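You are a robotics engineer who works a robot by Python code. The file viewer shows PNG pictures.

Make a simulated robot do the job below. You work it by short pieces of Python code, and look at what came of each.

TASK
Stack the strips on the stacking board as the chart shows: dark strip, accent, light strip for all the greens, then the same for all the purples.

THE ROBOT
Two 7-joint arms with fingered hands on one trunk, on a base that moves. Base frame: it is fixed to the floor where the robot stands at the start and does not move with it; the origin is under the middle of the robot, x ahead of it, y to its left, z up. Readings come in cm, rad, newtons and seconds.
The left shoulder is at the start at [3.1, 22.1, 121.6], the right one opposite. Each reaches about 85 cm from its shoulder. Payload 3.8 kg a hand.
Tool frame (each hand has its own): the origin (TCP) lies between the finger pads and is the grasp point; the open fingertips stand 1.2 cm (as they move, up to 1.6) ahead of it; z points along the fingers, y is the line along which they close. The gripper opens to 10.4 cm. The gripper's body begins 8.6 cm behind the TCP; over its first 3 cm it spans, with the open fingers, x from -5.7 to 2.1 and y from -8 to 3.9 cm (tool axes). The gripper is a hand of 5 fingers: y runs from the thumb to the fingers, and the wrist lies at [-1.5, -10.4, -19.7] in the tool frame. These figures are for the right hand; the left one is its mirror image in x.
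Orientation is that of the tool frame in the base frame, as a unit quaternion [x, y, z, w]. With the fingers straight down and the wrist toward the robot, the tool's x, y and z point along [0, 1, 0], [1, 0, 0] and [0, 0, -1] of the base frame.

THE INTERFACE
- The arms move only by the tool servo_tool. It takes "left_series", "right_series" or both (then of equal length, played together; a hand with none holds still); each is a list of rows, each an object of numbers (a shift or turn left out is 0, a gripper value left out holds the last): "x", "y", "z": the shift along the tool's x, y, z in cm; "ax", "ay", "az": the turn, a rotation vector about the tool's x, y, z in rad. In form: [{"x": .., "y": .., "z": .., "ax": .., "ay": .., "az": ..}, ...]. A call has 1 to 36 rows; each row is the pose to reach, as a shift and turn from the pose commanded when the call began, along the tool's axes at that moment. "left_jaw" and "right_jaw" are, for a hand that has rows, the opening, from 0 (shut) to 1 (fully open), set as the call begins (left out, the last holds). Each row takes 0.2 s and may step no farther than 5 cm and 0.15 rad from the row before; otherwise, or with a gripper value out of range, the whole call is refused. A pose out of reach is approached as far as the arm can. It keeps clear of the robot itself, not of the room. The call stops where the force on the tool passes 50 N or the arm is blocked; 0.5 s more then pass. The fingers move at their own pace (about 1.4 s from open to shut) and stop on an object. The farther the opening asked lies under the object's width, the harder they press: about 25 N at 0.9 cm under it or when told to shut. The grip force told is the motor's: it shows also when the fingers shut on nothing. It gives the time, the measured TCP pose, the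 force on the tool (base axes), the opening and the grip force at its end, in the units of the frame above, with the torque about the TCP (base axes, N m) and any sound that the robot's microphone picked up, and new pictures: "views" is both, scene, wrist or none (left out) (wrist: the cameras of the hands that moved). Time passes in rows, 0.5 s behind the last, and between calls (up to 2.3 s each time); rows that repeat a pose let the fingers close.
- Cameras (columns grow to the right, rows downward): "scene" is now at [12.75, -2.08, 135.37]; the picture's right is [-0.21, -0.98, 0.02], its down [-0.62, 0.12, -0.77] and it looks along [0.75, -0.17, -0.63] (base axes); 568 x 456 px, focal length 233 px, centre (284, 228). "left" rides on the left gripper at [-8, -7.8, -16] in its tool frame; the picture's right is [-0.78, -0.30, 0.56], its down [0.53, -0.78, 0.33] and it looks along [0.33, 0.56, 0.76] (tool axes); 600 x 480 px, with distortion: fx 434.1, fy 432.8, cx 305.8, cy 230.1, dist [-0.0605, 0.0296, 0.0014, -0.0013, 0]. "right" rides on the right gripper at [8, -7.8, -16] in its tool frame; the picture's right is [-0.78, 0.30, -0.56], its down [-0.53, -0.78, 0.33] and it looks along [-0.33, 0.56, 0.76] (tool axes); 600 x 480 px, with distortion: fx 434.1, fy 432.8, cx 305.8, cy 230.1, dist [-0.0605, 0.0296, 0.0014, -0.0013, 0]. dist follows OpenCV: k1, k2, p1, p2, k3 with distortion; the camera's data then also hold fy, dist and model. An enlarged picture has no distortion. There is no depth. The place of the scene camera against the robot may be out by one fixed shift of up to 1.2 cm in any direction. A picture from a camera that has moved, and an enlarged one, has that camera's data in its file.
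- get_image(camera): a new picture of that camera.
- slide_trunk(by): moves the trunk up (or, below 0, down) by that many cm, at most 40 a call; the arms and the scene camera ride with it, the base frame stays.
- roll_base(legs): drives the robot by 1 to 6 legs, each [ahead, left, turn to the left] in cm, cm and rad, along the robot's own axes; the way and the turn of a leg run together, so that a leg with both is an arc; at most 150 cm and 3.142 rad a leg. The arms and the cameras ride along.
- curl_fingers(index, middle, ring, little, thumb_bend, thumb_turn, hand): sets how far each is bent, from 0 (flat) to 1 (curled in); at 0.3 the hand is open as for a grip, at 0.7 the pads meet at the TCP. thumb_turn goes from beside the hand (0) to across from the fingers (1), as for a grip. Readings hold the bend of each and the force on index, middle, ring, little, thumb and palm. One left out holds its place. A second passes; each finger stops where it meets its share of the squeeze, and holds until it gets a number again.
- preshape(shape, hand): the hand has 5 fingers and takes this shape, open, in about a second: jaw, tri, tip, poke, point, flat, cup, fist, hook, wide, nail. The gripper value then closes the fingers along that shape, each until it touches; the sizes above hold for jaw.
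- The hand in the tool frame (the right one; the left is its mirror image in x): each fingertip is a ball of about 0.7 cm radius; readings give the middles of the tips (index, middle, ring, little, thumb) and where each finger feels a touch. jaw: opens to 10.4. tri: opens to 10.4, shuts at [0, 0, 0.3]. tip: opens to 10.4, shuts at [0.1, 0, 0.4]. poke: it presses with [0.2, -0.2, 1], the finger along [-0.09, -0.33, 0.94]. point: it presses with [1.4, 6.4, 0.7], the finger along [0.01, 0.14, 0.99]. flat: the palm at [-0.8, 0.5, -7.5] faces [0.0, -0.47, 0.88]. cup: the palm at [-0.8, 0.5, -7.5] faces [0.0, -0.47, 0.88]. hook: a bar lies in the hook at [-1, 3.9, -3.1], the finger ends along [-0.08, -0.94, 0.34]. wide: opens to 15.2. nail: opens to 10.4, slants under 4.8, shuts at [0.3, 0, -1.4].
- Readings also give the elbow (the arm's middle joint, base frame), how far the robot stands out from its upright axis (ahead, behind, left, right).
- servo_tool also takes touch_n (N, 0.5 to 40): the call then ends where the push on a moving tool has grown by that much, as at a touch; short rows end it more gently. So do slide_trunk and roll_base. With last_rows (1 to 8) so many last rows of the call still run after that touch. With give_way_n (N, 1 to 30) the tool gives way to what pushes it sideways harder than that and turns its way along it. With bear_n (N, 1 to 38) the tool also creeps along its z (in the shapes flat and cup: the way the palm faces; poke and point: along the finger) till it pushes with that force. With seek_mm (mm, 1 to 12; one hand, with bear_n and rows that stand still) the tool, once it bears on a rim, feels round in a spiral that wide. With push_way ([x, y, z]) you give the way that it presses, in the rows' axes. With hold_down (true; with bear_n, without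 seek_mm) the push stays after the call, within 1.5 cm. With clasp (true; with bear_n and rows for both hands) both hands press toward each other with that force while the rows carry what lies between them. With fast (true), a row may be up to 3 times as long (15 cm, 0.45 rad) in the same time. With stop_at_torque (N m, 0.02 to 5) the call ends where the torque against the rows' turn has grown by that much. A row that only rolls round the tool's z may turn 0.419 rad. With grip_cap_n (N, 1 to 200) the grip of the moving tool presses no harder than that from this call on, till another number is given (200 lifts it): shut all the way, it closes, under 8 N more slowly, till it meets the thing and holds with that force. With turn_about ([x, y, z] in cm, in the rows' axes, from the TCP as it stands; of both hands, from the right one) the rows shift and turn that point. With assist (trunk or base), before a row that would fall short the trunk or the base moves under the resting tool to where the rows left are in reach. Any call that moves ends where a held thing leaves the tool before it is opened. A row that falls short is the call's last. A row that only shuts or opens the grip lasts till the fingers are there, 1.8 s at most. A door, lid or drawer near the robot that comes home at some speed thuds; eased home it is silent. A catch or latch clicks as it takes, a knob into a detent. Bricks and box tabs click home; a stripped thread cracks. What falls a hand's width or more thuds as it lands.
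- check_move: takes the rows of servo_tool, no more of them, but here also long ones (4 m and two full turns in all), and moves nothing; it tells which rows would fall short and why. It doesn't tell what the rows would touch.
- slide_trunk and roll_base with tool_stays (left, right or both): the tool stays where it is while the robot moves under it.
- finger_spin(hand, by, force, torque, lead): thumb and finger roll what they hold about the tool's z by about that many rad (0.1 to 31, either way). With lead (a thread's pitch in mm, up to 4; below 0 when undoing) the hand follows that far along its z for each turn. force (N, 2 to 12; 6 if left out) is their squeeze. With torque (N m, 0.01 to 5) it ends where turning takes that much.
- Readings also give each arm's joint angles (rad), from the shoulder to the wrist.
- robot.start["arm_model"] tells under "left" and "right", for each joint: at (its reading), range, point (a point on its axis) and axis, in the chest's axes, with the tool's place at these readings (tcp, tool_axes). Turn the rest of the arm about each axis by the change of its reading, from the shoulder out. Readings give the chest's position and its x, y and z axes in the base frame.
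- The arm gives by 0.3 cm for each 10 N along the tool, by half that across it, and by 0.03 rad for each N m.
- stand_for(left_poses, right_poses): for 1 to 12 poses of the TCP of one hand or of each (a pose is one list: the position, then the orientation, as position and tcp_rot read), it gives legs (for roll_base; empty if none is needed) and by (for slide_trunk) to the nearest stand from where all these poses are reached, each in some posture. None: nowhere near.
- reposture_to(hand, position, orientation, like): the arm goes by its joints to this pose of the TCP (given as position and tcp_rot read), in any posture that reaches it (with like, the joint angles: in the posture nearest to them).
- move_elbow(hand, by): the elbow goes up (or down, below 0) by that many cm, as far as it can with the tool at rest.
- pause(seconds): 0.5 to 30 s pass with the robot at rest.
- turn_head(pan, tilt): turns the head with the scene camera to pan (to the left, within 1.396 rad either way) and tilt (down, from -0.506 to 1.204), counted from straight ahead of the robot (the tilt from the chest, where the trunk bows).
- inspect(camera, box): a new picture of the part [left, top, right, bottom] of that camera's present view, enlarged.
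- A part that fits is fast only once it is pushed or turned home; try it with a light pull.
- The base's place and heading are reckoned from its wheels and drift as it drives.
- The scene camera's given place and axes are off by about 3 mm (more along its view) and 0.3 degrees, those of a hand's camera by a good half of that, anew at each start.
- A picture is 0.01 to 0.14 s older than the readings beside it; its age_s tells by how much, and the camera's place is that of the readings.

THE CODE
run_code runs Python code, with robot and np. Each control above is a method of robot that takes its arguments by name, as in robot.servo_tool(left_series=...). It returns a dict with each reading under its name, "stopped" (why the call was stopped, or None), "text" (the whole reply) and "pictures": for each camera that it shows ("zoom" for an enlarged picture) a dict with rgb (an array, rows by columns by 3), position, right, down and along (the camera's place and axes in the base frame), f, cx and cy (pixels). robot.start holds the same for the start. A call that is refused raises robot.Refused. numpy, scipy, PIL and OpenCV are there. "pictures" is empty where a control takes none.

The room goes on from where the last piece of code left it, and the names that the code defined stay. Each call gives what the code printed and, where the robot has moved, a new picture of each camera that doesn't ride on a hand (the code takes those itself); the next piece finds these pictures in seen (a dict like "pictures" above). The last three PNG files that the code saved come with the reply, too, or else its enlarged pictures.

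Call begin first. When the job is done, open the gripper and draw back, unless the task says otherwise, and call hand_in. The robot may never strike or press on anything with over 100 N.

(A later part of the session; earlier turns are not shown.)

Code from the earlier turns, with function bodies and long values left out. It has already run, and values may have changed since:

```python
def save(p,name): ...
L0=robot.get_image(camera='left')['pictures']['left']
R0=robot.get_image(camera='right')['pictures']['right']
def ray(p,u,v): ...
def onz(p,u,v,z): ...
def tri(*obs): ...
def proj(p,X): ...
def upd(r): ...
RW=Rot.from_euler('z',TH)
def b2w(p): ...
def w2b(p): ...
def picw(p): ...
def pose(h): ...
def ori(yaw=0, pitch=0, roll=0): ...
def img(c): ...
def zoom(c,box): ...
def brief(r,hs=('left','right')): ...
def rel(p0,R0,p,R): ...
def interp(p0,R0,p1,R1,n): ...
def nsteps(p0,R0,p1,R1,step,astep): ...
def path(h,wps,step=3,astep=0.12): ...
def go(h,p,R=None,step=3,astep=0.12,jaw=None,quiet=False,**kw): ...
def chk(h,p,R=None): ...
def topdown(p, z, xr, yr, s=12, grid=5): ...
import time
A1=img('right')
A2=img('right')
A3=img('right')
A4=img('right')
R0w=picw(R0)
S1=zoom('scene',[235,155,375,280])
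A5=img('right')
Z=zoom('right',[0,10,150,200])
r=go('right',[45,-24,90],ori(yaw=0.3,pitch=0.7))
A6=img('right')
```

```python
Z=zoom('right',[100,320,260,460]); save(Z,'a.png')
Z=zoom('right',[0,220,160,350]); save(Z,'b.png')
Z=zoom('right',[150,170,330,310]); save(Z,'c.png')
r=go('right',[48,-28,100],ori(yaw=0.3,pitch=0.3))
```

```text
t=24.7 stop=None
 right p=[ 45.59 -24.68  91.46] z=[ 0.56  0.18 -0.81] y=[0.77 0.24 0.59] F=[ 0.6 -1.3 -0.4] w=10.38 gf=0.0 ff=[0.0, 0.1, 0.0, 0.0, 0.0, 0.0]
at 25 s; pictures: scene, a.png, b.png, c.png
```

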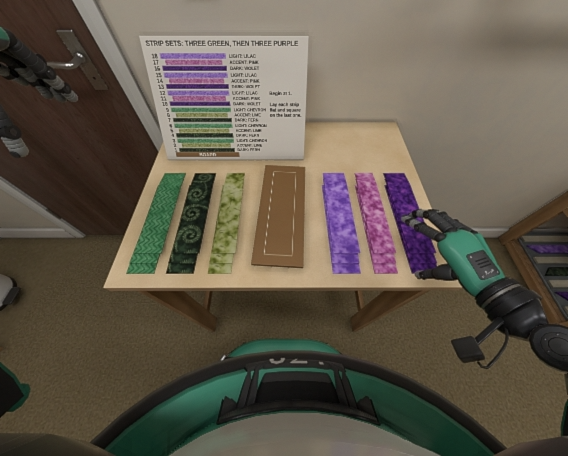

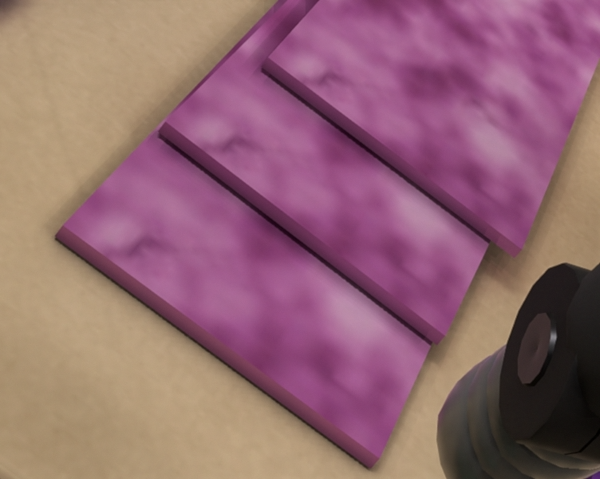

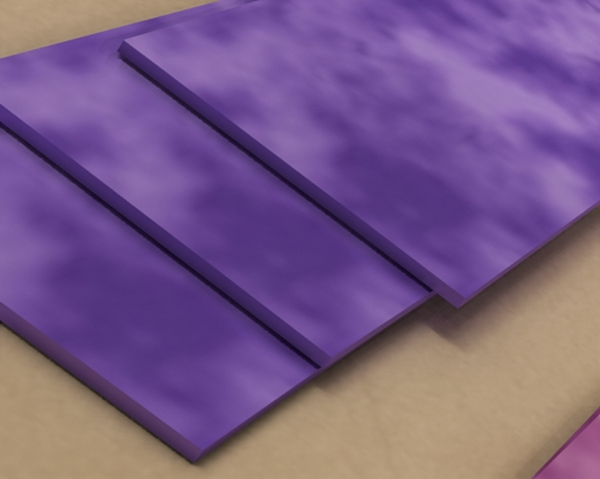

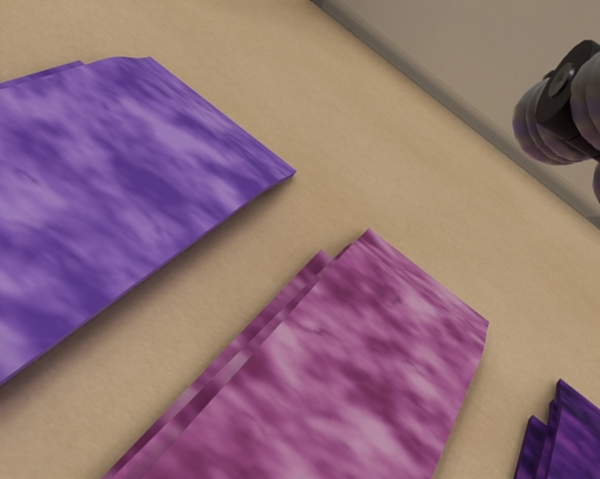

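```python
print(r['text']); print([k for k in r.keys()])
chk('right',[52,-28,100],ori(yaw=0.3,pitch=0.3))
```

```text
time_s: 24.7
left_position: [70.28, 8.92, 113.98]
left_tcp_rot: [0.782, 0.623, -0.002, -0.001]
left_contact_force: [-0.4, -0.4, -0.3]
left_wrist_torque: [-0.03, 0.03, 0.0]
left_grip_width: 10.37
left_grip_force: 0.0
left_shape: jaw
left_bend: [0.3, 0.3, 0.3, 0.3, 0.3, 0.97]
left_finger forces: [0.0, 0.0, 0.1, 0.1, 0.0, 0.1]
left_fingertips: [[-0.62, 5.79, 0.31], [1.1, 5.91, 0.37], [2.82, 6.06, -0.02], [4.36, 5.73, -1.83], [0.04, -5.94, 0.18]]
left_joint angles: [0.307, 1.272, 0.309, 2.285, 1.286, -1.662, 0.595]
left_elbow: [42.83, 32.98, 114.81]
right_position: [50.32, -45.66, 91.46]
right_tcp_rot: [0.645, 0.698, 0.228, 0.211]
right_contact_force: [0.3, -1.4, -0.4]
right_wrist_torque: [-0.01, -0.01, 0.02]
right_grip_width: 10.38
right_grip_force: 0.0
right_shape: jaw
right_bend: [0.3, 0.3, 0.3, 0.3, 0.3, 0.97]
right_finger forces: [0.0, 0.1, 0.0, 0.0, 0.0, 0.0]
right_fingertips: [[0.61, 5.77, 0.35], [-1.08, 5.94, 0.46], [-2.92, 5.9, -0.01], [-4.31, 5.76, -1.87], [-0.04, -5.9, 0.18]]
right_joint angles: [-0.944, 0.284, 0.391, 2.512, 1.286, -0.394, -0.852]
right_elbow: [-1.33, -40.38, 104.74]
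right hand out of reach, approached as far as the arm can: row 1 (row 1: joint 4 at its end (1 is at the shoulder); short by 1.0 cm and 0.035 rad)
right joints allow a turn about the tool's z of: [0.0, -3.491]
trunk travel left (down, up): [-29.0, 16.6]
robot x, y, heading: [24.07, -14.32, -0.221]
stands out: [47.3, 39.1, 57.9, 38.3]
chest position: [23.37, -13.89, 122.07]
chest axes: [[0.9722, -0.2224, -0.0737], [0.223, 0.9748, -0.0003], [0.072, -0.0161, 0.9973]]
head pan, tilt: [0.0, 0.948]
['stopped', 'text', 'time_s', 'left_position', 'left_tcp_rot', 'left_contact_force', 'left_wrist_torque', 'left_grip_width', 'left_grip_force', 'left_shape', 'left_bend', 'left_finger forces', 'left_fingertips', 'left_joint angles', 'left_elbow', 'right_position', 'right_tcp_rot', 'right_contact_force', 'right_wrist_torque', 'right_grip_width', 'right_grip_force', 'right_shape', 'right_bend', 'right_finger forces', 'right_fingertips', 'right_joint angles', 'right_elbow', 'right hand out of reach, approached as far as the arm can', "right joints allow a turn about the tool's z of", 'trunk travel left (down, up)', 'robot x, y, heading', 'stands out', 'chest position', 'chest axes', 'head pan, tilt', 'pictures']
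right hand would fall short: row 1 (row 1: joint 4 at its end (1 is at the shoulder); short by 11.1 cm and 0.332 rad; another posture of the arm reaches the last pose; with assist the robot looks for a place from which the rows are in reach)
right fingertips at the last pose, as now bent (base frame): [[61.4, -49.4, 101.7], [61.6, -51.1, 101.6], [61.7, -52.8, 102.0], [61.0, -54.4, 103.8], [50.3, -50.9, 98.3]]
at 25 s; pictures: scene
```

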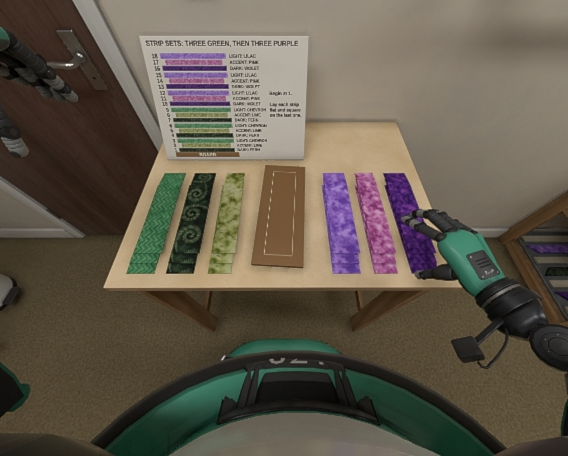

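```python
KNOWN=set(robot.start.keys())
def brief(r,hs=('left','right')):
    s='t=%.1f stop=%s'%(r['time_s'],r['stopped'])
    for h in hs:
        p,R=pose(h)
        s+='\n %s p=%s z=%s y=%s F=%s w=%s gf=%s ff=%s'%(h,p.round(2),R.apply([0,0,1]).round(2),R.apply([0,1,0]).round(2),RW.inv().apply(r[h+'_contact_force']).round(1),r[h+'_grip_width'],r[h+'_grip_force'],r.get(h+'_finger forces'))
    for k in r:
        if k not in KNOWN and 'joints allow' not in k: s+='\n  ! %s: %s'%(k,r[k])
    print(s)
r=go('right',[55,-28,96],ori(yaw=0.3,pitch=0.5))
r=go('right',[56,-30,100],ori(yaw=0.0,pitch=0.0))
print(r['right_joint angles'],b2w(r['right_elbow']))
for sh in ['tip','tri']:
    r=upd(robot.preshape(shape=sh,hand='right')); print(sh,r['right_fingertips'],r['right_bend'],r['right_grip_width'])
    for j in (0.4,0.0):
        r=upd(robot.servo_tool(right_series=[{}],right_jaw=j)); print(j,r['right_fingertips'],r['right_bend'],r['right_grip_width'],r['right_grip_force'],r['right_finger forces'])
    save(img('right'),'a.png' if sh=='tip' else 'b.png')
```

```text
t=26.0 stop=None
 right p=[ 55.   -28.17  96.13] z=[ 0.46  0.15 -0.88] y=[0.84 0.26 0.48] F=[ 0.4 -0.2 -0.6] w=10.38 gf=0.0 ff=[0.1, 0.0, 0.0, 0.0, 0.0, 0.0]
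t=27.5 stop=None
 right p=[ 55.99 -29.92 100.08] z=[-0. -0. -1.] y=[ 1.  0. -0.] F=[ 0.1 -0.1 -0.1] w=10.38 gf=0.1 ff=[0.0, 0.1, 0.1, 0.0, 0.1, 0.0]
[0.162, 0.703, 0.152, 2.304, 0.675, -1.679, 0.353] [ 21.29586791 -41.20905495 100.09      ]
tip [[-0.04, 5.75, 0.25], [-0.89, -0.36, -4.31], [-2.48, -0.73, -5.15], [-3.54, -0.89, -5.54], [-0.04, -5.9, 0.18]] [0.31, 0.9, 0.93, 0.92, 0.33, 0.97] 9.78
0.4 [[0.01, 2.75, 0.38], [-0.86, -0.42, -4.69], [-2.45, -0.75, -5.5], [-3.6, -0.71, -6.21], [-0.02, -2.87, 0.26]] [0.53, 0.93, 0.95, 0.96, 0.53, 1.0] 4.08 0.1 [0.1, 0.0, 0.0, 0.0, 0.0, 0.1]
0.0 [[0.22, 0.39, 0.42], [-0.86, -0.42, -4.69], [-2.45, -0.75, -5.5], [-3.6, -0.71, -6.21], [0.04, -0.79, 0.41]] [0.7, 0.93, 0.95, 0.96, 0.7, 1.0] 0.0 9.0 [0.0, 0.0, 0.0, 0.0, 0.0, 0.0]
tri [[0.81, 5.48, 0.33], [-0.88, 5.66, 0.47], [-2.45, -0.75, -5.5], [-3.6, -0.71, -6.21], [0.07, -5.52, 0.29]] [0.33, 0.32, 0.95, 0.96, 0.34, 0.98] 9.61
0.4 [[0.87, 2.79, 0.39], [-0.91, 2.85, 0.44], [-2.45, -0.75, -5.5], [-3.6, -0.88, -6.22], [0.03, -2.89, 0.32]] [0.54, 0.54, 0.95, 0.96, 0.54, 1.0] 4.15 0.1 [0.1, 0.0, 0.0, 0.0, 0.0, 0.0]
0.0 [[0.79, 0.16, 0.36], [-0.92, 0.17, 0.32], [-2.57, -0.67, -5.71], [-3.58, -0.88, -6.31], [-0.05, -0.47, 0.18]] [0.71, 0.71, 0.96, 0.97, 0.71, 1.0] 0.0 24.6 [0.0, 0.1, 0.1, 0.0, 0.0, 0.0]
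at 37 s; pictures: scene, a.png, b.png
```

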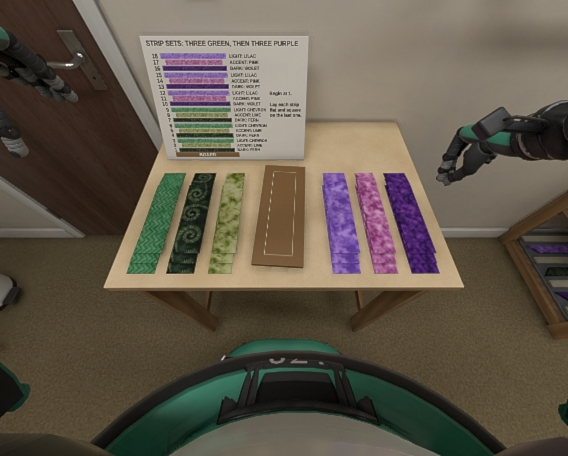

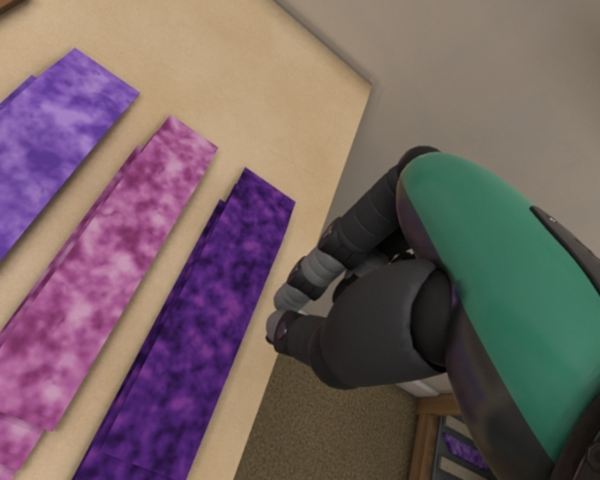

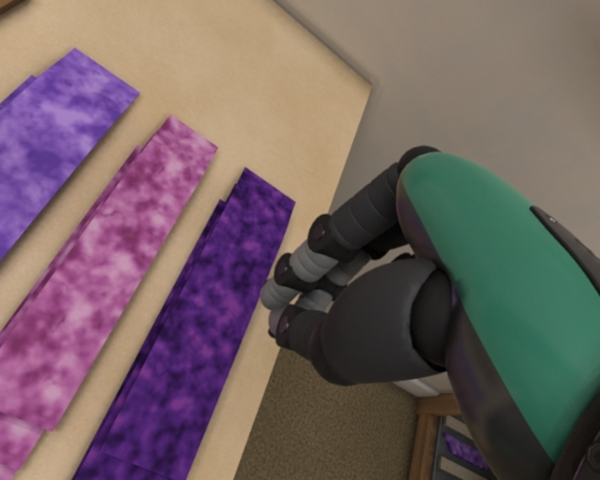

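```python
def touch(h,zmin,n=2,step=0.4):
    p,R=pose(h)
    r=go(h,[p[0],p[1],zmin],R,step=step,touch_n=n)
    return r
r=go('right',[60,1.5,92],ori())
r=go('right',[60,1.5,86.5],ori())
r=touch('right',83.5); print(r['right_fingertips'])
r=upd(robot.pause(seconds=0.5)); brief(r,('right',))
B1=img('right'); save(B1,'a.png')
r=go('right',[60,1.5,92],ori())
r=go('right',[80,-20,92],ori())
```

```text
t=39.6 stop=None
 right p=[60.1   1.53 92.04] z=[-0.  0. -1.] y=[ 1.  0. -0.] F=[ 0.1 -0.1 -1. ] w=0.0 gf=24.8 ff=[0.0, 0.0, 0.0, 0.1, 0.0, 0.0]
t=40.5 stop=None
 right p=[59.96  1.4  86.5 ] z=[-0.  0. -1.] y=[ 1.  0. -0.] F=[ 0.6 -0.1 -0.5] w=0.0 gf=25.1 ff=[0.0, 0.1, 0.0, 0.0, 0.0, 0.1]
t=42.6 stop=stopped in row 8 (right hand): the force on the tool changed by as much as was asked; the commanded pose now lies on the row's line, as far along as the tool got
 right p=[59.89  1.45 84.22] z=[ 0.  0. -1.] y=[ 1. -0.  0.] F=[ 0.2 -0.2  1.4] w=0.0 gf=24.8 ff=[0.0, 0.0, 0.0, 0.0, 0.0, 0.1]
  ! stopped in row 8 (right hand): the force on the tool changed by as much as was asked; the commanded pose now lies on the row's line, as far along as the tool got
[[0.91, 0.03, 0.26], [-0.9, -0.06, 0.15], [-2.54, -0.42, -6.59], [-3.76, -0.64, -7.07], [0.13, 0.04, 0.11]]
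t=43.1 stop=None
 right p=[59.89  1.45 84.22] z=[ 0.  0. -1.] y=[ 1. -0.  0.] F=[0.4 0.2 0.7] w=0.0 gf=24.9 ff=[0.0, 0.0, 0.0, 0.0, 0.0, 0.0]
  ! left_mean force: [0.27, 0.28, 0.14]
  ! right_mean force: [-0.33, -0.05, 1.38]
t=44.2 stop=None
 right p=[60.14  1.53 92.08] z=[ 0. -0. -1.] y=[1. 0. 0.] F=[-0.2 -0.6 -0.6] w=0.0 gf=24.8 ff=[0.1, 0.1, 0.1, 0.0, 0.1, 0.1]
t=46.6 stop=None
 right p=[ 79.86 -20.13  91.76] z=[-0.01  0.   -1.  ] y=[ 1.   -0.   -0.01] F=[-0.5 -0.6  0.8] w=0.0 gf=25.0 ff=[0.0, 0.0, 0.1, 0.0, 0.1, 0.0]
at 47 s; pictures: scene, a.png
```

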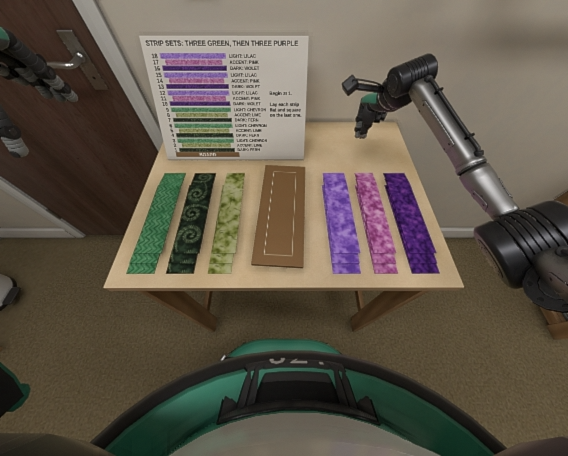

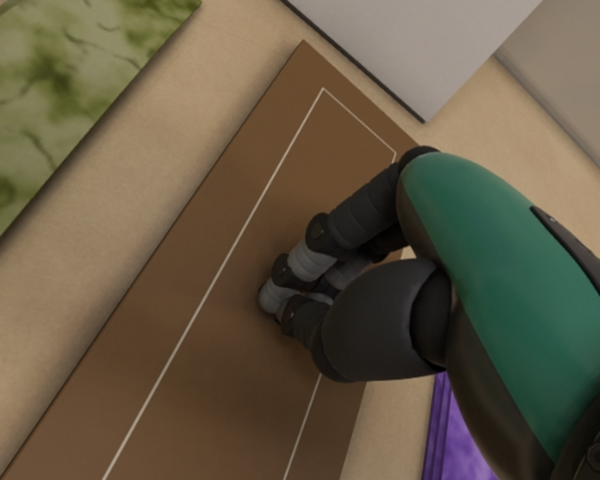

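```python
r=go('right',[80,-20,85],ori())
r=touch('right',82); print(r['right_fingertips'])
r=go('right',[80,-20,92],ori())
r=go('right',[58,-36,100],ori())
ZB=83.25
print('B1',onz(B1,323,89,ZB),onz(B1,395,153,ZB),onz(B1,304,40,ZB))
print('A2',onz(A2,104,26,ZB),onz(A2,171,79,ZB),onz(A2,210,85,ZB))
print('A3',onz(A3,87,259,ZB),onz(A3,137,345,ZB),onz(A3,341,151,ZB))
print('S1',[onz(S1,u,v,ZB).round(2) for u,v in [(170.5,60),(251.5,63.5),(237,368),(135,362.5),(140,37),(285,43)]])
```

```text
t=47.8 stop=None
 right p=[ 80.05 -19.91  85.07] z=[ 0.  0. -1.] y=[ 1. -0.  0.] F=[-0.1 -0.1  0.4] w=0.0 gf=24.2 ff=[0.0, 0.0, 0.0, 0.0, 0.0, 0.0]
t=49.7 stop=stopped in row 7 (right hand): the force on the tool changed by as much as was asked; the commanded pose now lies on the row's line, as far along as the tool got
 right p=[ 80.13 -19.86  83.08] z=[ 0.  0. -1.] y=[ 1. -0.  0.] F=[ 0.2  0.6 -0.1] w=0.0 gf=24.6 ff=[0.0, 0.0, 0.1, 0.0, 0.0, 0.0]
  ! stopped in row 7 (right hand): the force on the tool changed by as much as was asked; the commanded pose now lies on the row's line, as far along as the tool got
[[0.91, 0.03, 0.26], [-0.9, -0.06, 0.15], [-2.54, -0.42, -6.59], [-3.76, -0.64, -7.07], [0.13, 0.04, 0.11]]
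t=50.7 stop=None
 right p=[ 79.9  -20.13  92.08] z=[ 0.  0. -1.] y=[ 1. -0.  0.] F=[ 0.2 -0.2  0.3] w=0.0 gf=25.3 ff=[0.0, 0.0, 0.0, 0.0, 0.0, 0.0]
t=53.2 stop=None
 right p=[ 58.1  -36.14 100.26] z=[-0.  0. -1.] y=[ 1.  0. -0.] F=[-0.3 -1.6  0.1] w=0.0 gf=25.0 ff=[0.0, 0.0, 0.1, 0.0, 0.1, 0.1]
B1 [74.30564861  4.26611905 83.25      ] [73.94815254 -2.10198024 83.25      ] [76.95401284  6.76922732 83.25      ]
A2 [74.51967623  4.28278148 83.25      ] [74.16849015 -2.18477559 83.25      ] [76.36404131 -5.01011399 83.25      ]
A3 [47.74764164  5.86838516 83.25      ] [47.42566652 -0.57905096 83.25      ] [74.73601613  4.36689121 83.25      ]
S1 [array([73.47,  3.09, 83.25]), array([73.08, -3.35, 83.25]), array([46.7 , -1.7 , 83.25]), array([47.09,  4.76, 83.25]), array([76.04,  5.62, 83.25]), array([75.35, -6.11, 83.25])]
at 53 s; pictures: scene
```

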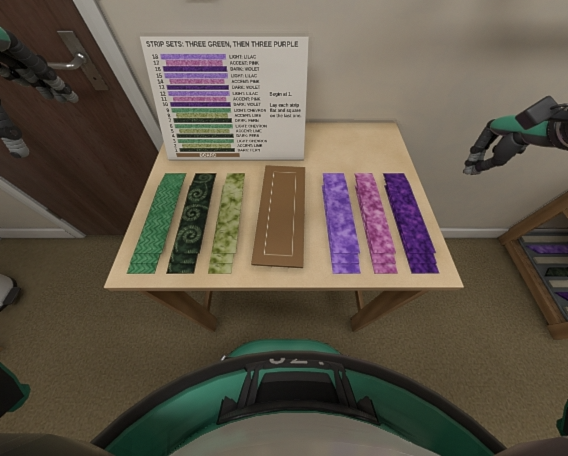

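```python
from scipy.optimize import least_squares
ZT=82.05
OUT=np.array([[74.40,4.28,ZB],[74.04,-2.14,ZB],[47.42,-0.58,ZB],[47.76,5.86,ZB]])
uvs=np.array([(170.5,60),(251.5,63.5),(237,368),(135,362.5)])
def f(x):
    q=dict(S1); q['position']=S1['position']+x; return (proj(q,OUT)-uvs).ravel()
s=least_squares(f,np.zeros(3)); print(s.x,s.fun.round(1)); SOFF=s.x
def img(c):
    p=picw(robot.get_image(camera=c)['pictures'][c])
    if c=='scene': p['position']=p['position']+SOFF
    return p
def zoom(c,box):
    p=picw(robot.inspect(camera=c,box=[int(round(x)) for x in box])['pictures']['zoom'])
    if c=='scene': p['position']=p['position']+SOFF
    return p
def zoomw(c,pts,pad=8,base=None):
    base=img(c) if base is None else base
    uv=proj(base,np.array(pts,float)); lo=uv.min(0)-pad; hi=uv.max(0)+pad
    H,W=base['rgb'].shape[:2]
    lo=np.clip(lo,0,[W-20,H-20]); hi=np.clip(hi,lo+20,[W,H])
    return zoom(c,[lo[0],lo[1],hi[0],hi[1]])
Z=zoom('scene',[115,155,260,285]); topdown(Z,82.9,(40,80),(8,38),s=22).save('a.png')
t0=time.time()
r=upd(robot.preshape(shape='tip',hand='left'))
r=go('left',[66,28,97],ori(),jaw=0.35); print(r['left_joint angles'],r['left_fingertips'],time.time()-t0)
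G1=img('left'); save(G1,'b.png'); topdown(G1,82.9,(55,82),(8,38),s=22).save('c.png')
```

```text
[0.52998055 1.1368246  0.39630689] [-0.4 -0.1 -1.2 -0.4  0.1 -0.2  1.2  0.5]
t=56.4 stop=None
 left p=[66.04 27.96 97.11] z=[-0. -0. -1.] y=[ 1. -0. -0.] F=[-0.5  0.7  1.1] w=3.65 gf=0.1 ff=[0.1, 0.0, 0.0, 0.0, 0.0, 0.1]
[0.621, 0.944, -0.469, 1.934, 0.764, -1.356, 0.579] [[-0.06, 2.53, 0.44], [0.96, -0.47, -4.75], [2.5, -0.72, -5.52], [3.76, -0.8, -6.17], [-0.01, -2.67, 0.37]] 6.545495986938477
at 56 s; pictures: scene, a.png, b.png, c.png
```

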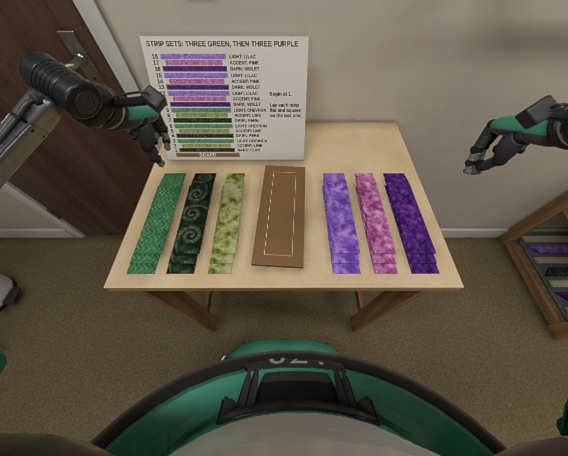

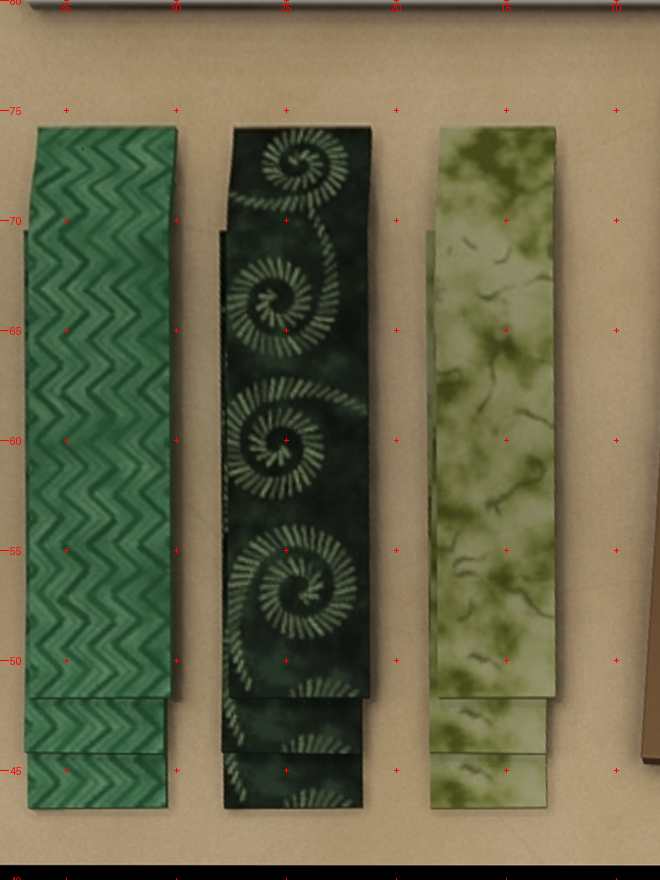

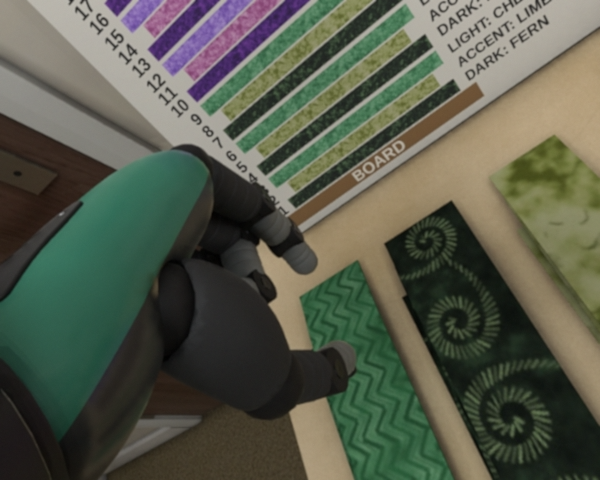

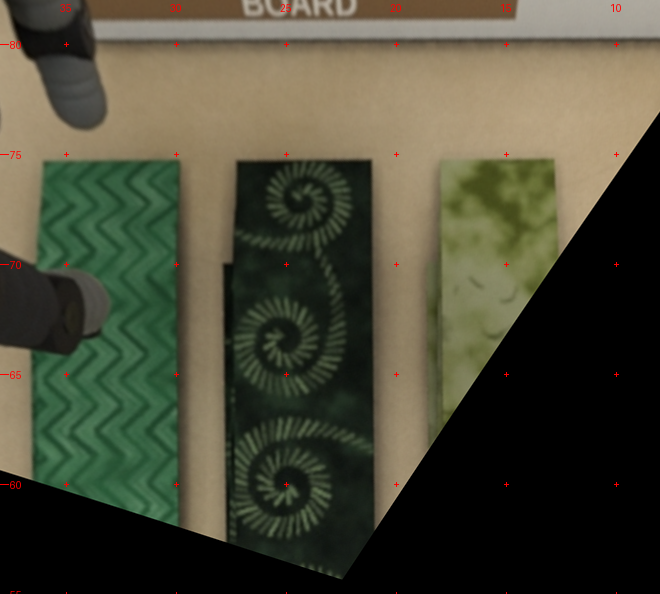

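```python
Rp=ori(pitch=-0.08)
r=go('left',[72.0,24.25,88],Rp,jaw=0.3)
r=go('left',[72.0,24.25,85],Rp)
r=touch('left',83.0,n=2,step=0.3); print(r['left_fingertips'])
def hz(h,name,box=None):
    box=box or ([220,200,440,400] if h=='left' else [160,200,380,400])
    Z=zoom(h,box); save(Z,name); return Z
hz('left','a.png')
```

```text
t=57.9 stop=None
 left p=[71.86 24.45 87.89] z=[-0.08  0.01 -1.  ] y=[ 1.   -0.   -0.08] F=[0.4 0.5 0.8] w=3.24 gf=0.1 ff=[0.0, 0.1, 0.0, 0.0, 0.0, 0.0]
t=58.6 stop=None
 left p=[72.08 24.26 85.1 ] z=[-0.08  0.   -1.  ] y=[ 1.    0.   -0.08] F=[-0.5  0.9  1. ] w=3.24 gf=0.1 ff=[0.0, 0.0, 0.0, 0.0, 0.0, 0.1]
t=60.5 stop=stopped in row 7 (left hand): the force on the tool changed by as much as was asked; the commanded pose now lies on the row's line, as far along as the tool got
 left p=[72.16 24.14 83.67] z=[-0.08  0.   -1.  ] y=[ 1.    0.   -0.08] F=[-1.2 -0.3  0.8] w=2.92 gf=0.1 ff=[0.1, 0.0, 0.1, 0.1, 0.0, 0.0]
  ! stopped in row 7 (left hand): the force on the tool changed by as much as was asked; the commanded pose now lies on the row's line, as far along as the tool got
[[0.0, 2.24, 0.34], [0.96, -0.47, -4.75], [2.5, -0.72, -5.52], [3.62, -0.77, -6.2], [-0.08, -2.38, 0.32]]
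at 61 s; pictures: scene, a.png
```

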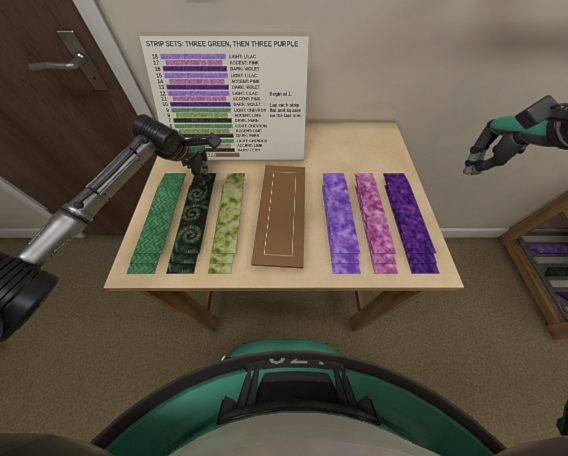

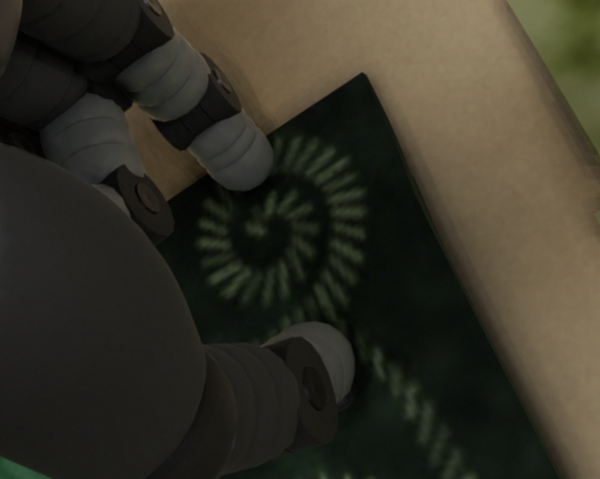

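```python
r=upd(robot.servo_tool(left_series=[{}]*3,bear_n=2.5)); brief(r,('left',))
r=upd(robot.servo_tool(left_series=[{}]*3,left_jaw=0.16,bear_n=2.5)); brief(r,('left',)); print(r['left_fingertips'])
hz('left','a.png')
Z=zoom('scene',[150,140,250,220]); save(Z,'b.png')
```

```text
t=61.5 stop=None
 left p=[72.19 24.23 83.58] z=[-0.08  0.   -1.  ] y=[ 1.    0.   -0.08] F=[ 1.  -0.1  2.6] w=3.35 gf=1.1 ff=[0.0, 0.0, 0.0, 0.0, 0.1, 0.0]
  ! left_mean force: [0.03, -0.25, 2.25]
  ! right_mean force: [0.18, -0.36, -0.34]
t=63.6 stop=None
 left p=[72.1  24.21 83.5 ] z=[-0.07  0.   -1.  ] y=[ 1.   -0.   -0.07] F=[ 0.7 -1.   4.5] w=1.04 gf=1.1 ff=[0.1, 0.1, 0.0, 0.0, 0.0, 0.0]
  ! left_mean force: [0.25, -0.79, 3.96]
  ! right_mean force: [-0.18, 0.05, -0.04]
[[-0.12, 0.83, 0.14], [0.77, -0.39, -5.21], [2.53, -0.55, -6.05], [3.61, -0.89, -6.56], [-0.02, -0.58, 0.16]]
at 64 s; pictures: scene, a.png, b.png
```

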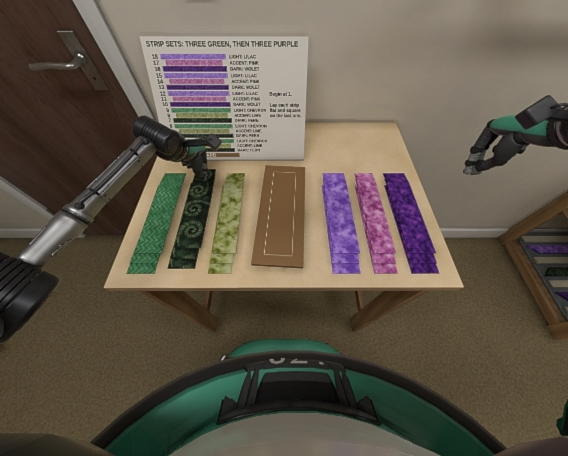

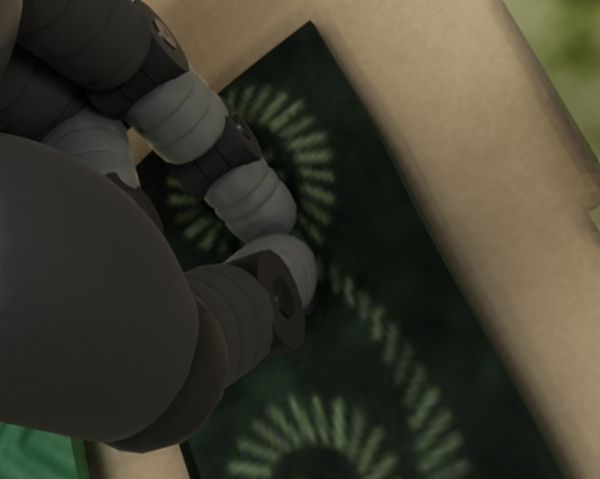

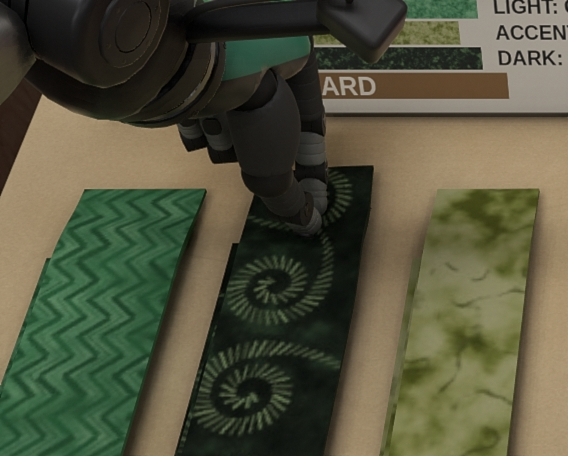

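```python
r=go('left',[72.1,24.2,88],Rp,step=0.8)
hz('left','a.png')
r=go('left',[66,36,98],ori())
Z=zoom('scene',[115,155,260,285]); topdown(Z,82.9,(40,80),(8,38),s=22).save('b.png')
save(img('left'),'c.png')
```

```text
t=64.8 stop=stopped in row 4 (left hand): the held thing left the tool; the commanded pose is now the measured one
 left p=[72.02 24.07 84.85] z=[-0.08 -0.01 -1.  ] y=[ 1.    0.01 -0.08] F=[-0.1 -1.3 -0.1] w=1.77 gf=0.1 ff=[0.0, 0.1, 0.0, 0.0, 0.0, 0.0]
  ! stopped in row 4 (left hand): the held thing left the tool; the commanded pose is now the measured one
t=66.7 stop=None
 left p=[66.09 35.98 97.91] z=[ 0. -0. -1.] y=[ 1. -0.  0.] F=[-0.2  1.3 -0.9] w=1.82 gf=0.0 ff=[0.0, 0.0, 0.0, 0.0, 0.0, 0.0]
at 67 s; pictures: scene, a.png, b.png, c.png
```

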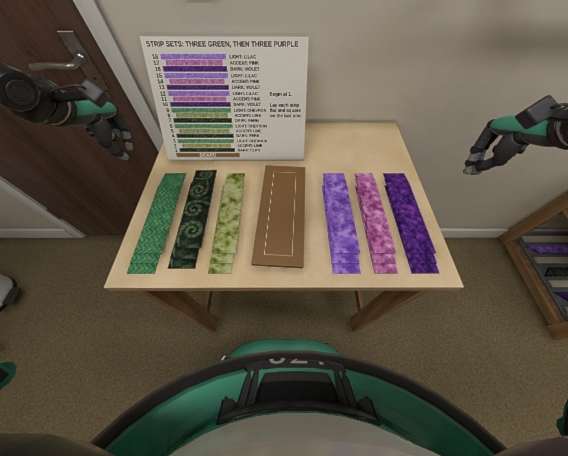

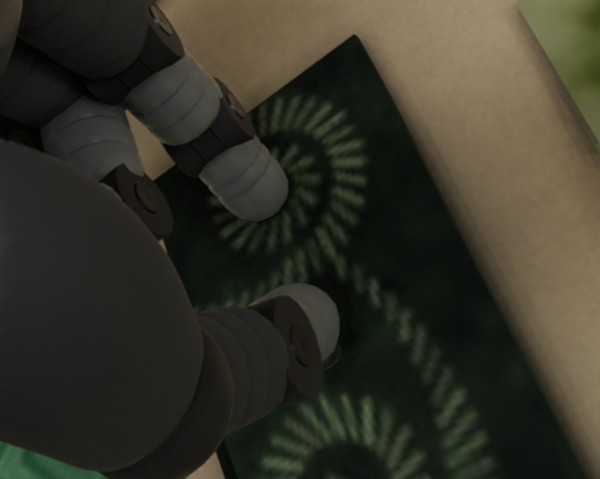

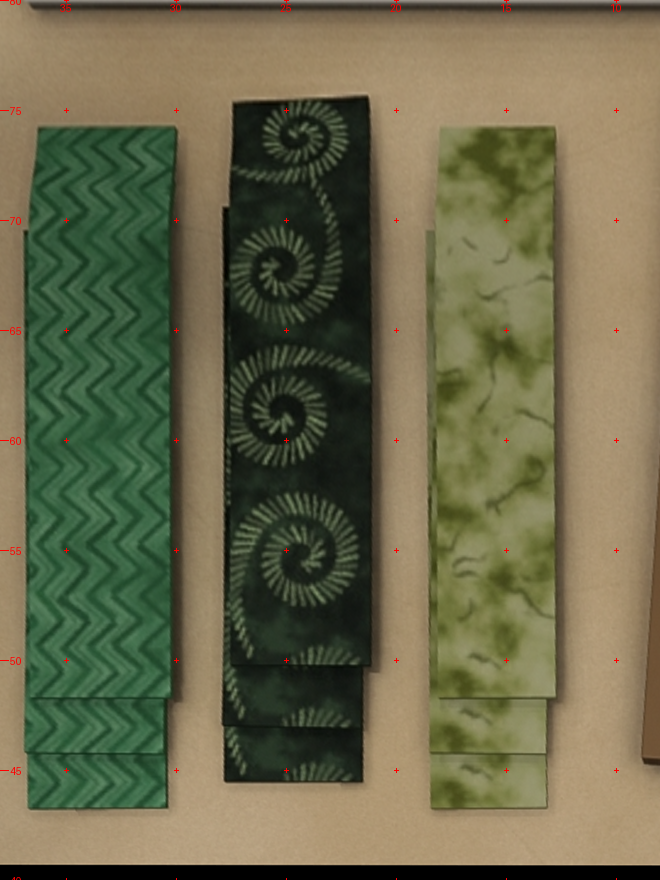

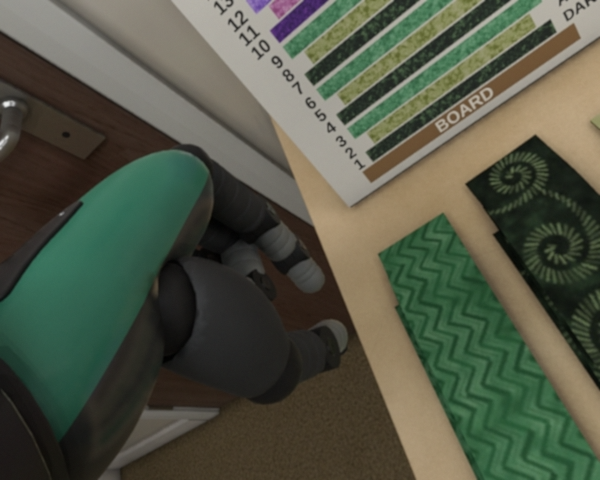

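```python
Rq=ori(yaw=-np.pi/2)
chk('left',[74.8,24.35,84],Rq)
r=go('left',[68,26,94],Rq,jaw=0.65); print(r['left_joint angles'],r['left_fingertips'])
r=go('left',[72,24.35,88],Rq); print(r['left_joint angles'],r['left_fingertips'])
G2=img('left'); save(G2,'a.png'); topdown(G2,82.35,(62,82),(14,34),s=30,grid=2).save('b.png')
```

```text
left hand would fall short: row 1 (row 1: the arm is stretched; short by 1.2 cm and 0.087 rad; the last pose is in reach with the trunk moved by -15.0 cm; with assist the robot looks for a place from which the rows are in reach)
left fingertips at the last pose, as now bent (base frame): [[89.4, -5.6, 83.5], [90.7, -4.0, 88.7], [92.3, -4.0, 89.5], [93.5, -4.2, 90.2], [90.1, -2.6, 83.7]]
t=70.0 stop=None
 left p=[68.01 26.08 93.93] z=[ 0.  0. -1.] y=[ 0. -1. -0.] F=[-1.1 -0.7  0.4] w=6.34 gf=0.1 ff=[0.0, 0.1, 0.0, 0.1, 0.0, 0.1]
[0.983, 0.656, -0.581, 1.136, 1.504, -1.649, -1.335] [[-0.06, 4.04, 0.44], [0.91, -0.4, -4.64], [2.6, -0.68, -5.52], [3.69, -0.83, -6.26], [-0.01, -4.06, 0.34]]
t=71.0 stop=None
 left p=[71.91 24.43 87.94] z=[-0.01  0.   -1.  ] y=[ 0. -1. -0.] F=[-0.5 -0.   0.5] w=6.34 gf=0.0 ff=[0.0, 0.1, 0.1, 0.0, 0.0, 0.0]
[1.103, 0.454, -0.649, 0.707, 1.417, -1.566, -1.548] [[-0.06, 4.04, 0.44], [0.91, -0.4, -4.64], [2.6, -0.68, -5.52], [3.69, -0.83, -6.26], [-0.01, -4.06, 0.34]]
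at 71 s; pictures: scene, a.png, b.png
```

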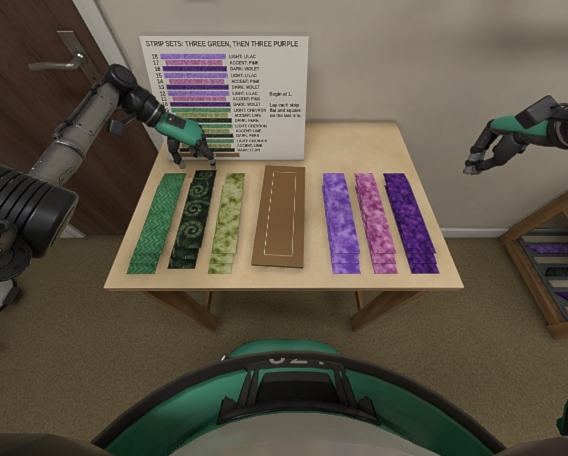

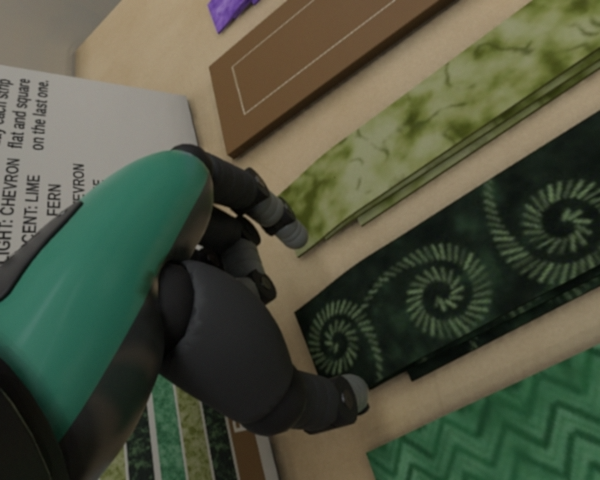

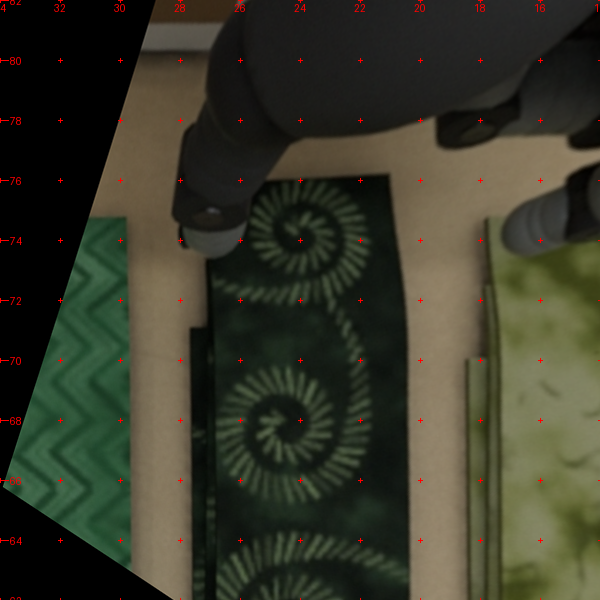

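```python
Z=zoom('left',[270,130,420,270]); save(Z,'a.png')
Z=zoom('left',[280,200,450,400]); save(Z,'b.png')
r=go('left',[68,24.35,94],Rq)
r=upd(robot.slide_trunk(by=-8,tool_stays='both')); brief(r); print(r['chest position'],r['chest axes'],r['left_joint angles'],r['right_joint angles'],r['stands out'])
```

```text
t=72.2 stop=None
 left p=[68.03 24.27 93.97] z=[ 0. -0. -1.] y=[-0. -1.  0.] F=[-0.3 -0.7 -1.2] w=6.34 gf=0.1 ff=[0.0, 0.0, 0.0, 0.0, 0.0, 0.1]
t=74.1 stop=None
 left p=[68.14 24.3  94.22] z=[ 0.01 -0.   -1.  ] y=[-0.01 -1.    0.  ] F=[ 0.1 -0.2  0.2] w=6.34 gf=0.0 ff=[0.1, 0.0, 0.0, 0.1, 0.1, 0.0]
 right p=[ 58.08 -35.94 100.28] z=[-0. -0. -1.] y=[ 1.    0.01 -0.  ] F=[ 0.3 -0.8 -0.7] w=0.0 gf=24.7 ff=[0.0, 0.1, 0.1, 0.1, 0.1, 0.0]
[25.9, -14.6, 113.76] [[0.9625, -0.2201, -0.1588], [0.223, 0.9748, 0.0], [0.1548, -0.0354, 0.9873]] [1.124, 0.712, -0.534, 1.346, 1.581, -1.754, -1.126] [0.232, 1.15, 0.351, 2.199, 1.14, -1.574, 0.433] [61.2, 39.1, 47.5, 56.8]
at 74 s; pictures: scene, a.png, b.png
```

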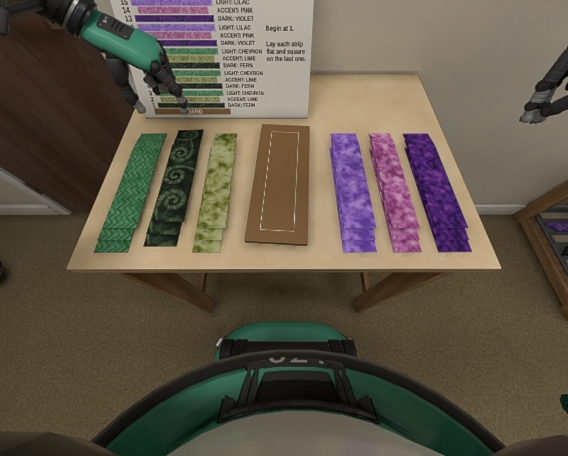

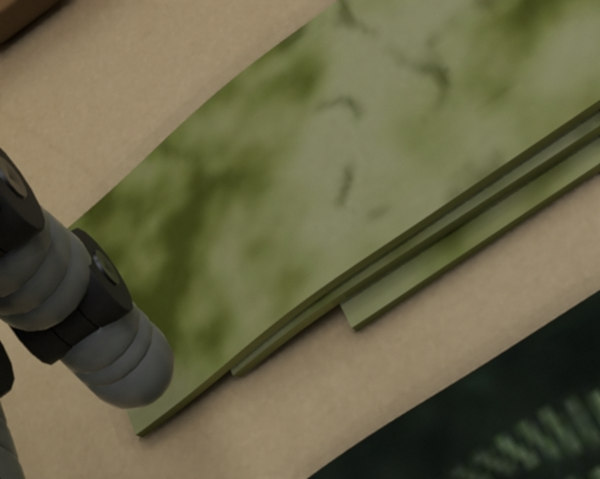

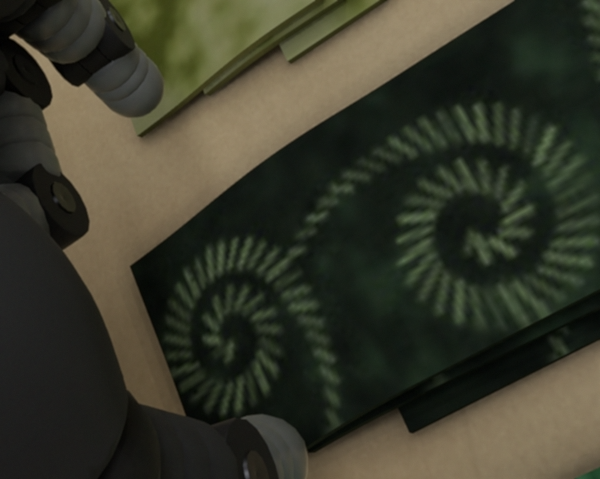

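```python
r=go('left',[74.8,24.25,88],Rq,jaw=0.72)
r=go('left',[74.8,24.25,84.5],Rq); print(r['left_fingertips'],r['left_joint angles'])
r=touch('left',82.8,n=1.5,step=0.25); print(r['left_fingertips'])
hz('left','a.png',[220,170,480,440])
```

```text
t=75.4 stop=None
 left p=[74.89 24.29 87.64] z=[-0. -0. -1.] y=[-0. -1.  0.] F=[ 0.  -0.5 -0.6] w=7.22 gf=0.1 ff=[0.0, 0.0, 0.0, 0.1, 0.1, 0.0]
t=76.2 stop=None
 left p=[74.57 24.19 84.72] z=[ 0.  0. -1.] y=[-0. -1.  0.] F=[0.7 0.8 0.7] w=7.22 gf=0.0 ff=[0.1, 0.0, 0.0, 0.0, 0.0, 0.0]
[[0.0, 4.43, 0.46], [0.91, -0.4, -4.64], [2.6, -0.68, -5.52], [3.69, -0.83, -6.26], [0.01, -4.39, 0.27]] [1.23, 0.49, -0.637, 0.812, 1.435, -1.635, -1.449]
t=78.3 stop=stopped in row 8 (left hand): the force on the tool changed by as much as was asked; the commanded pose now lies on the row's line, as far along as the tool got
 left p=[74.59 24.32 82.99] z=[ 0. -0. -1.] y=[ 0. -1.  0.] F=[ 0.  -0.5 -0.5] w=7.22 gf=0.1 ff=[0.9, 0.0, 0.0, 0.0, 0.0, 0.0]
  ! left_touch: [[-0.39, 4.86, 1.07], None, None, None, None]
  ! stopped in row 8 (left hand): the force on the tool changed by as much as was asked; the commanded pose now lies on the row's line, as far along as the tool got
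[[0.0, 4.43, 0.46], [0.91, -0.4, -4.64], [2.6, -0.68, -5.52], [3.69, -0.83, -6.26], [0.01, -4.39, 0.27]]
at 78 s; pictures: scene, a.png
```

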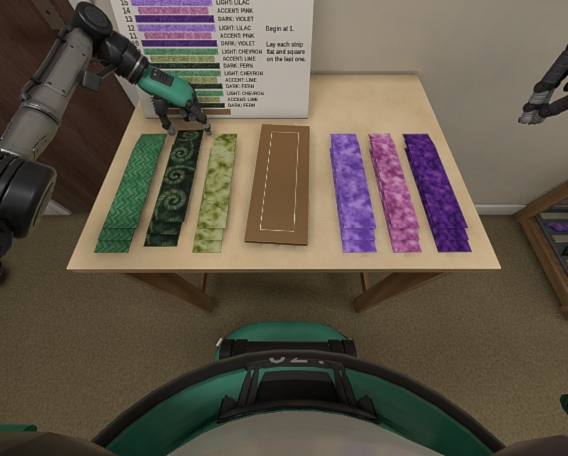

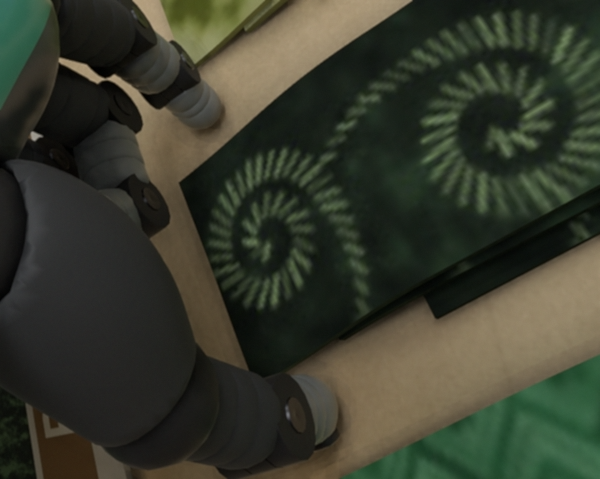

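```python
r=upd(robot.servo_tool(left_series=[{}]*3,left_jaw=0.5,grip_cap_n=3)); brief(r,('left',)); print(r['left_fingertips'])
hz('left','a.png',[220,170,480,440])
Z=zoom('scene',[150,100,240,170]); save(Z,'b.png')
```

```text
t=79.6 stop=None
 left p=[74.62 24.12 83.23] z=[ 0.  0. -1.] y=[ 0. -1.  0.] F=[ 0.2 -0.9  2.6] w=4.84 gf=2.1 ff=[1.9, 0.0, 0.0, 0.0, 1.0, 0.0]
  ! left_mean force: [-0.09, -0.03, 2.56]
  ! left_touch: [[-0.29, 3.46, 1.18], None, None, None, [-0.33, -3.47, 1.13]]
  ! right_mean force: [0.17, 0.03, -0.01]
[[0.07, 3.09, 0.41], [0.89, -0.39, -5.31], [2.45, -0.58, -6.12], [3.68, -0.63, -6.57], [0.02, -3.17, 0.27]]
at 80 s; pictures: scene, a.png, b.png
```

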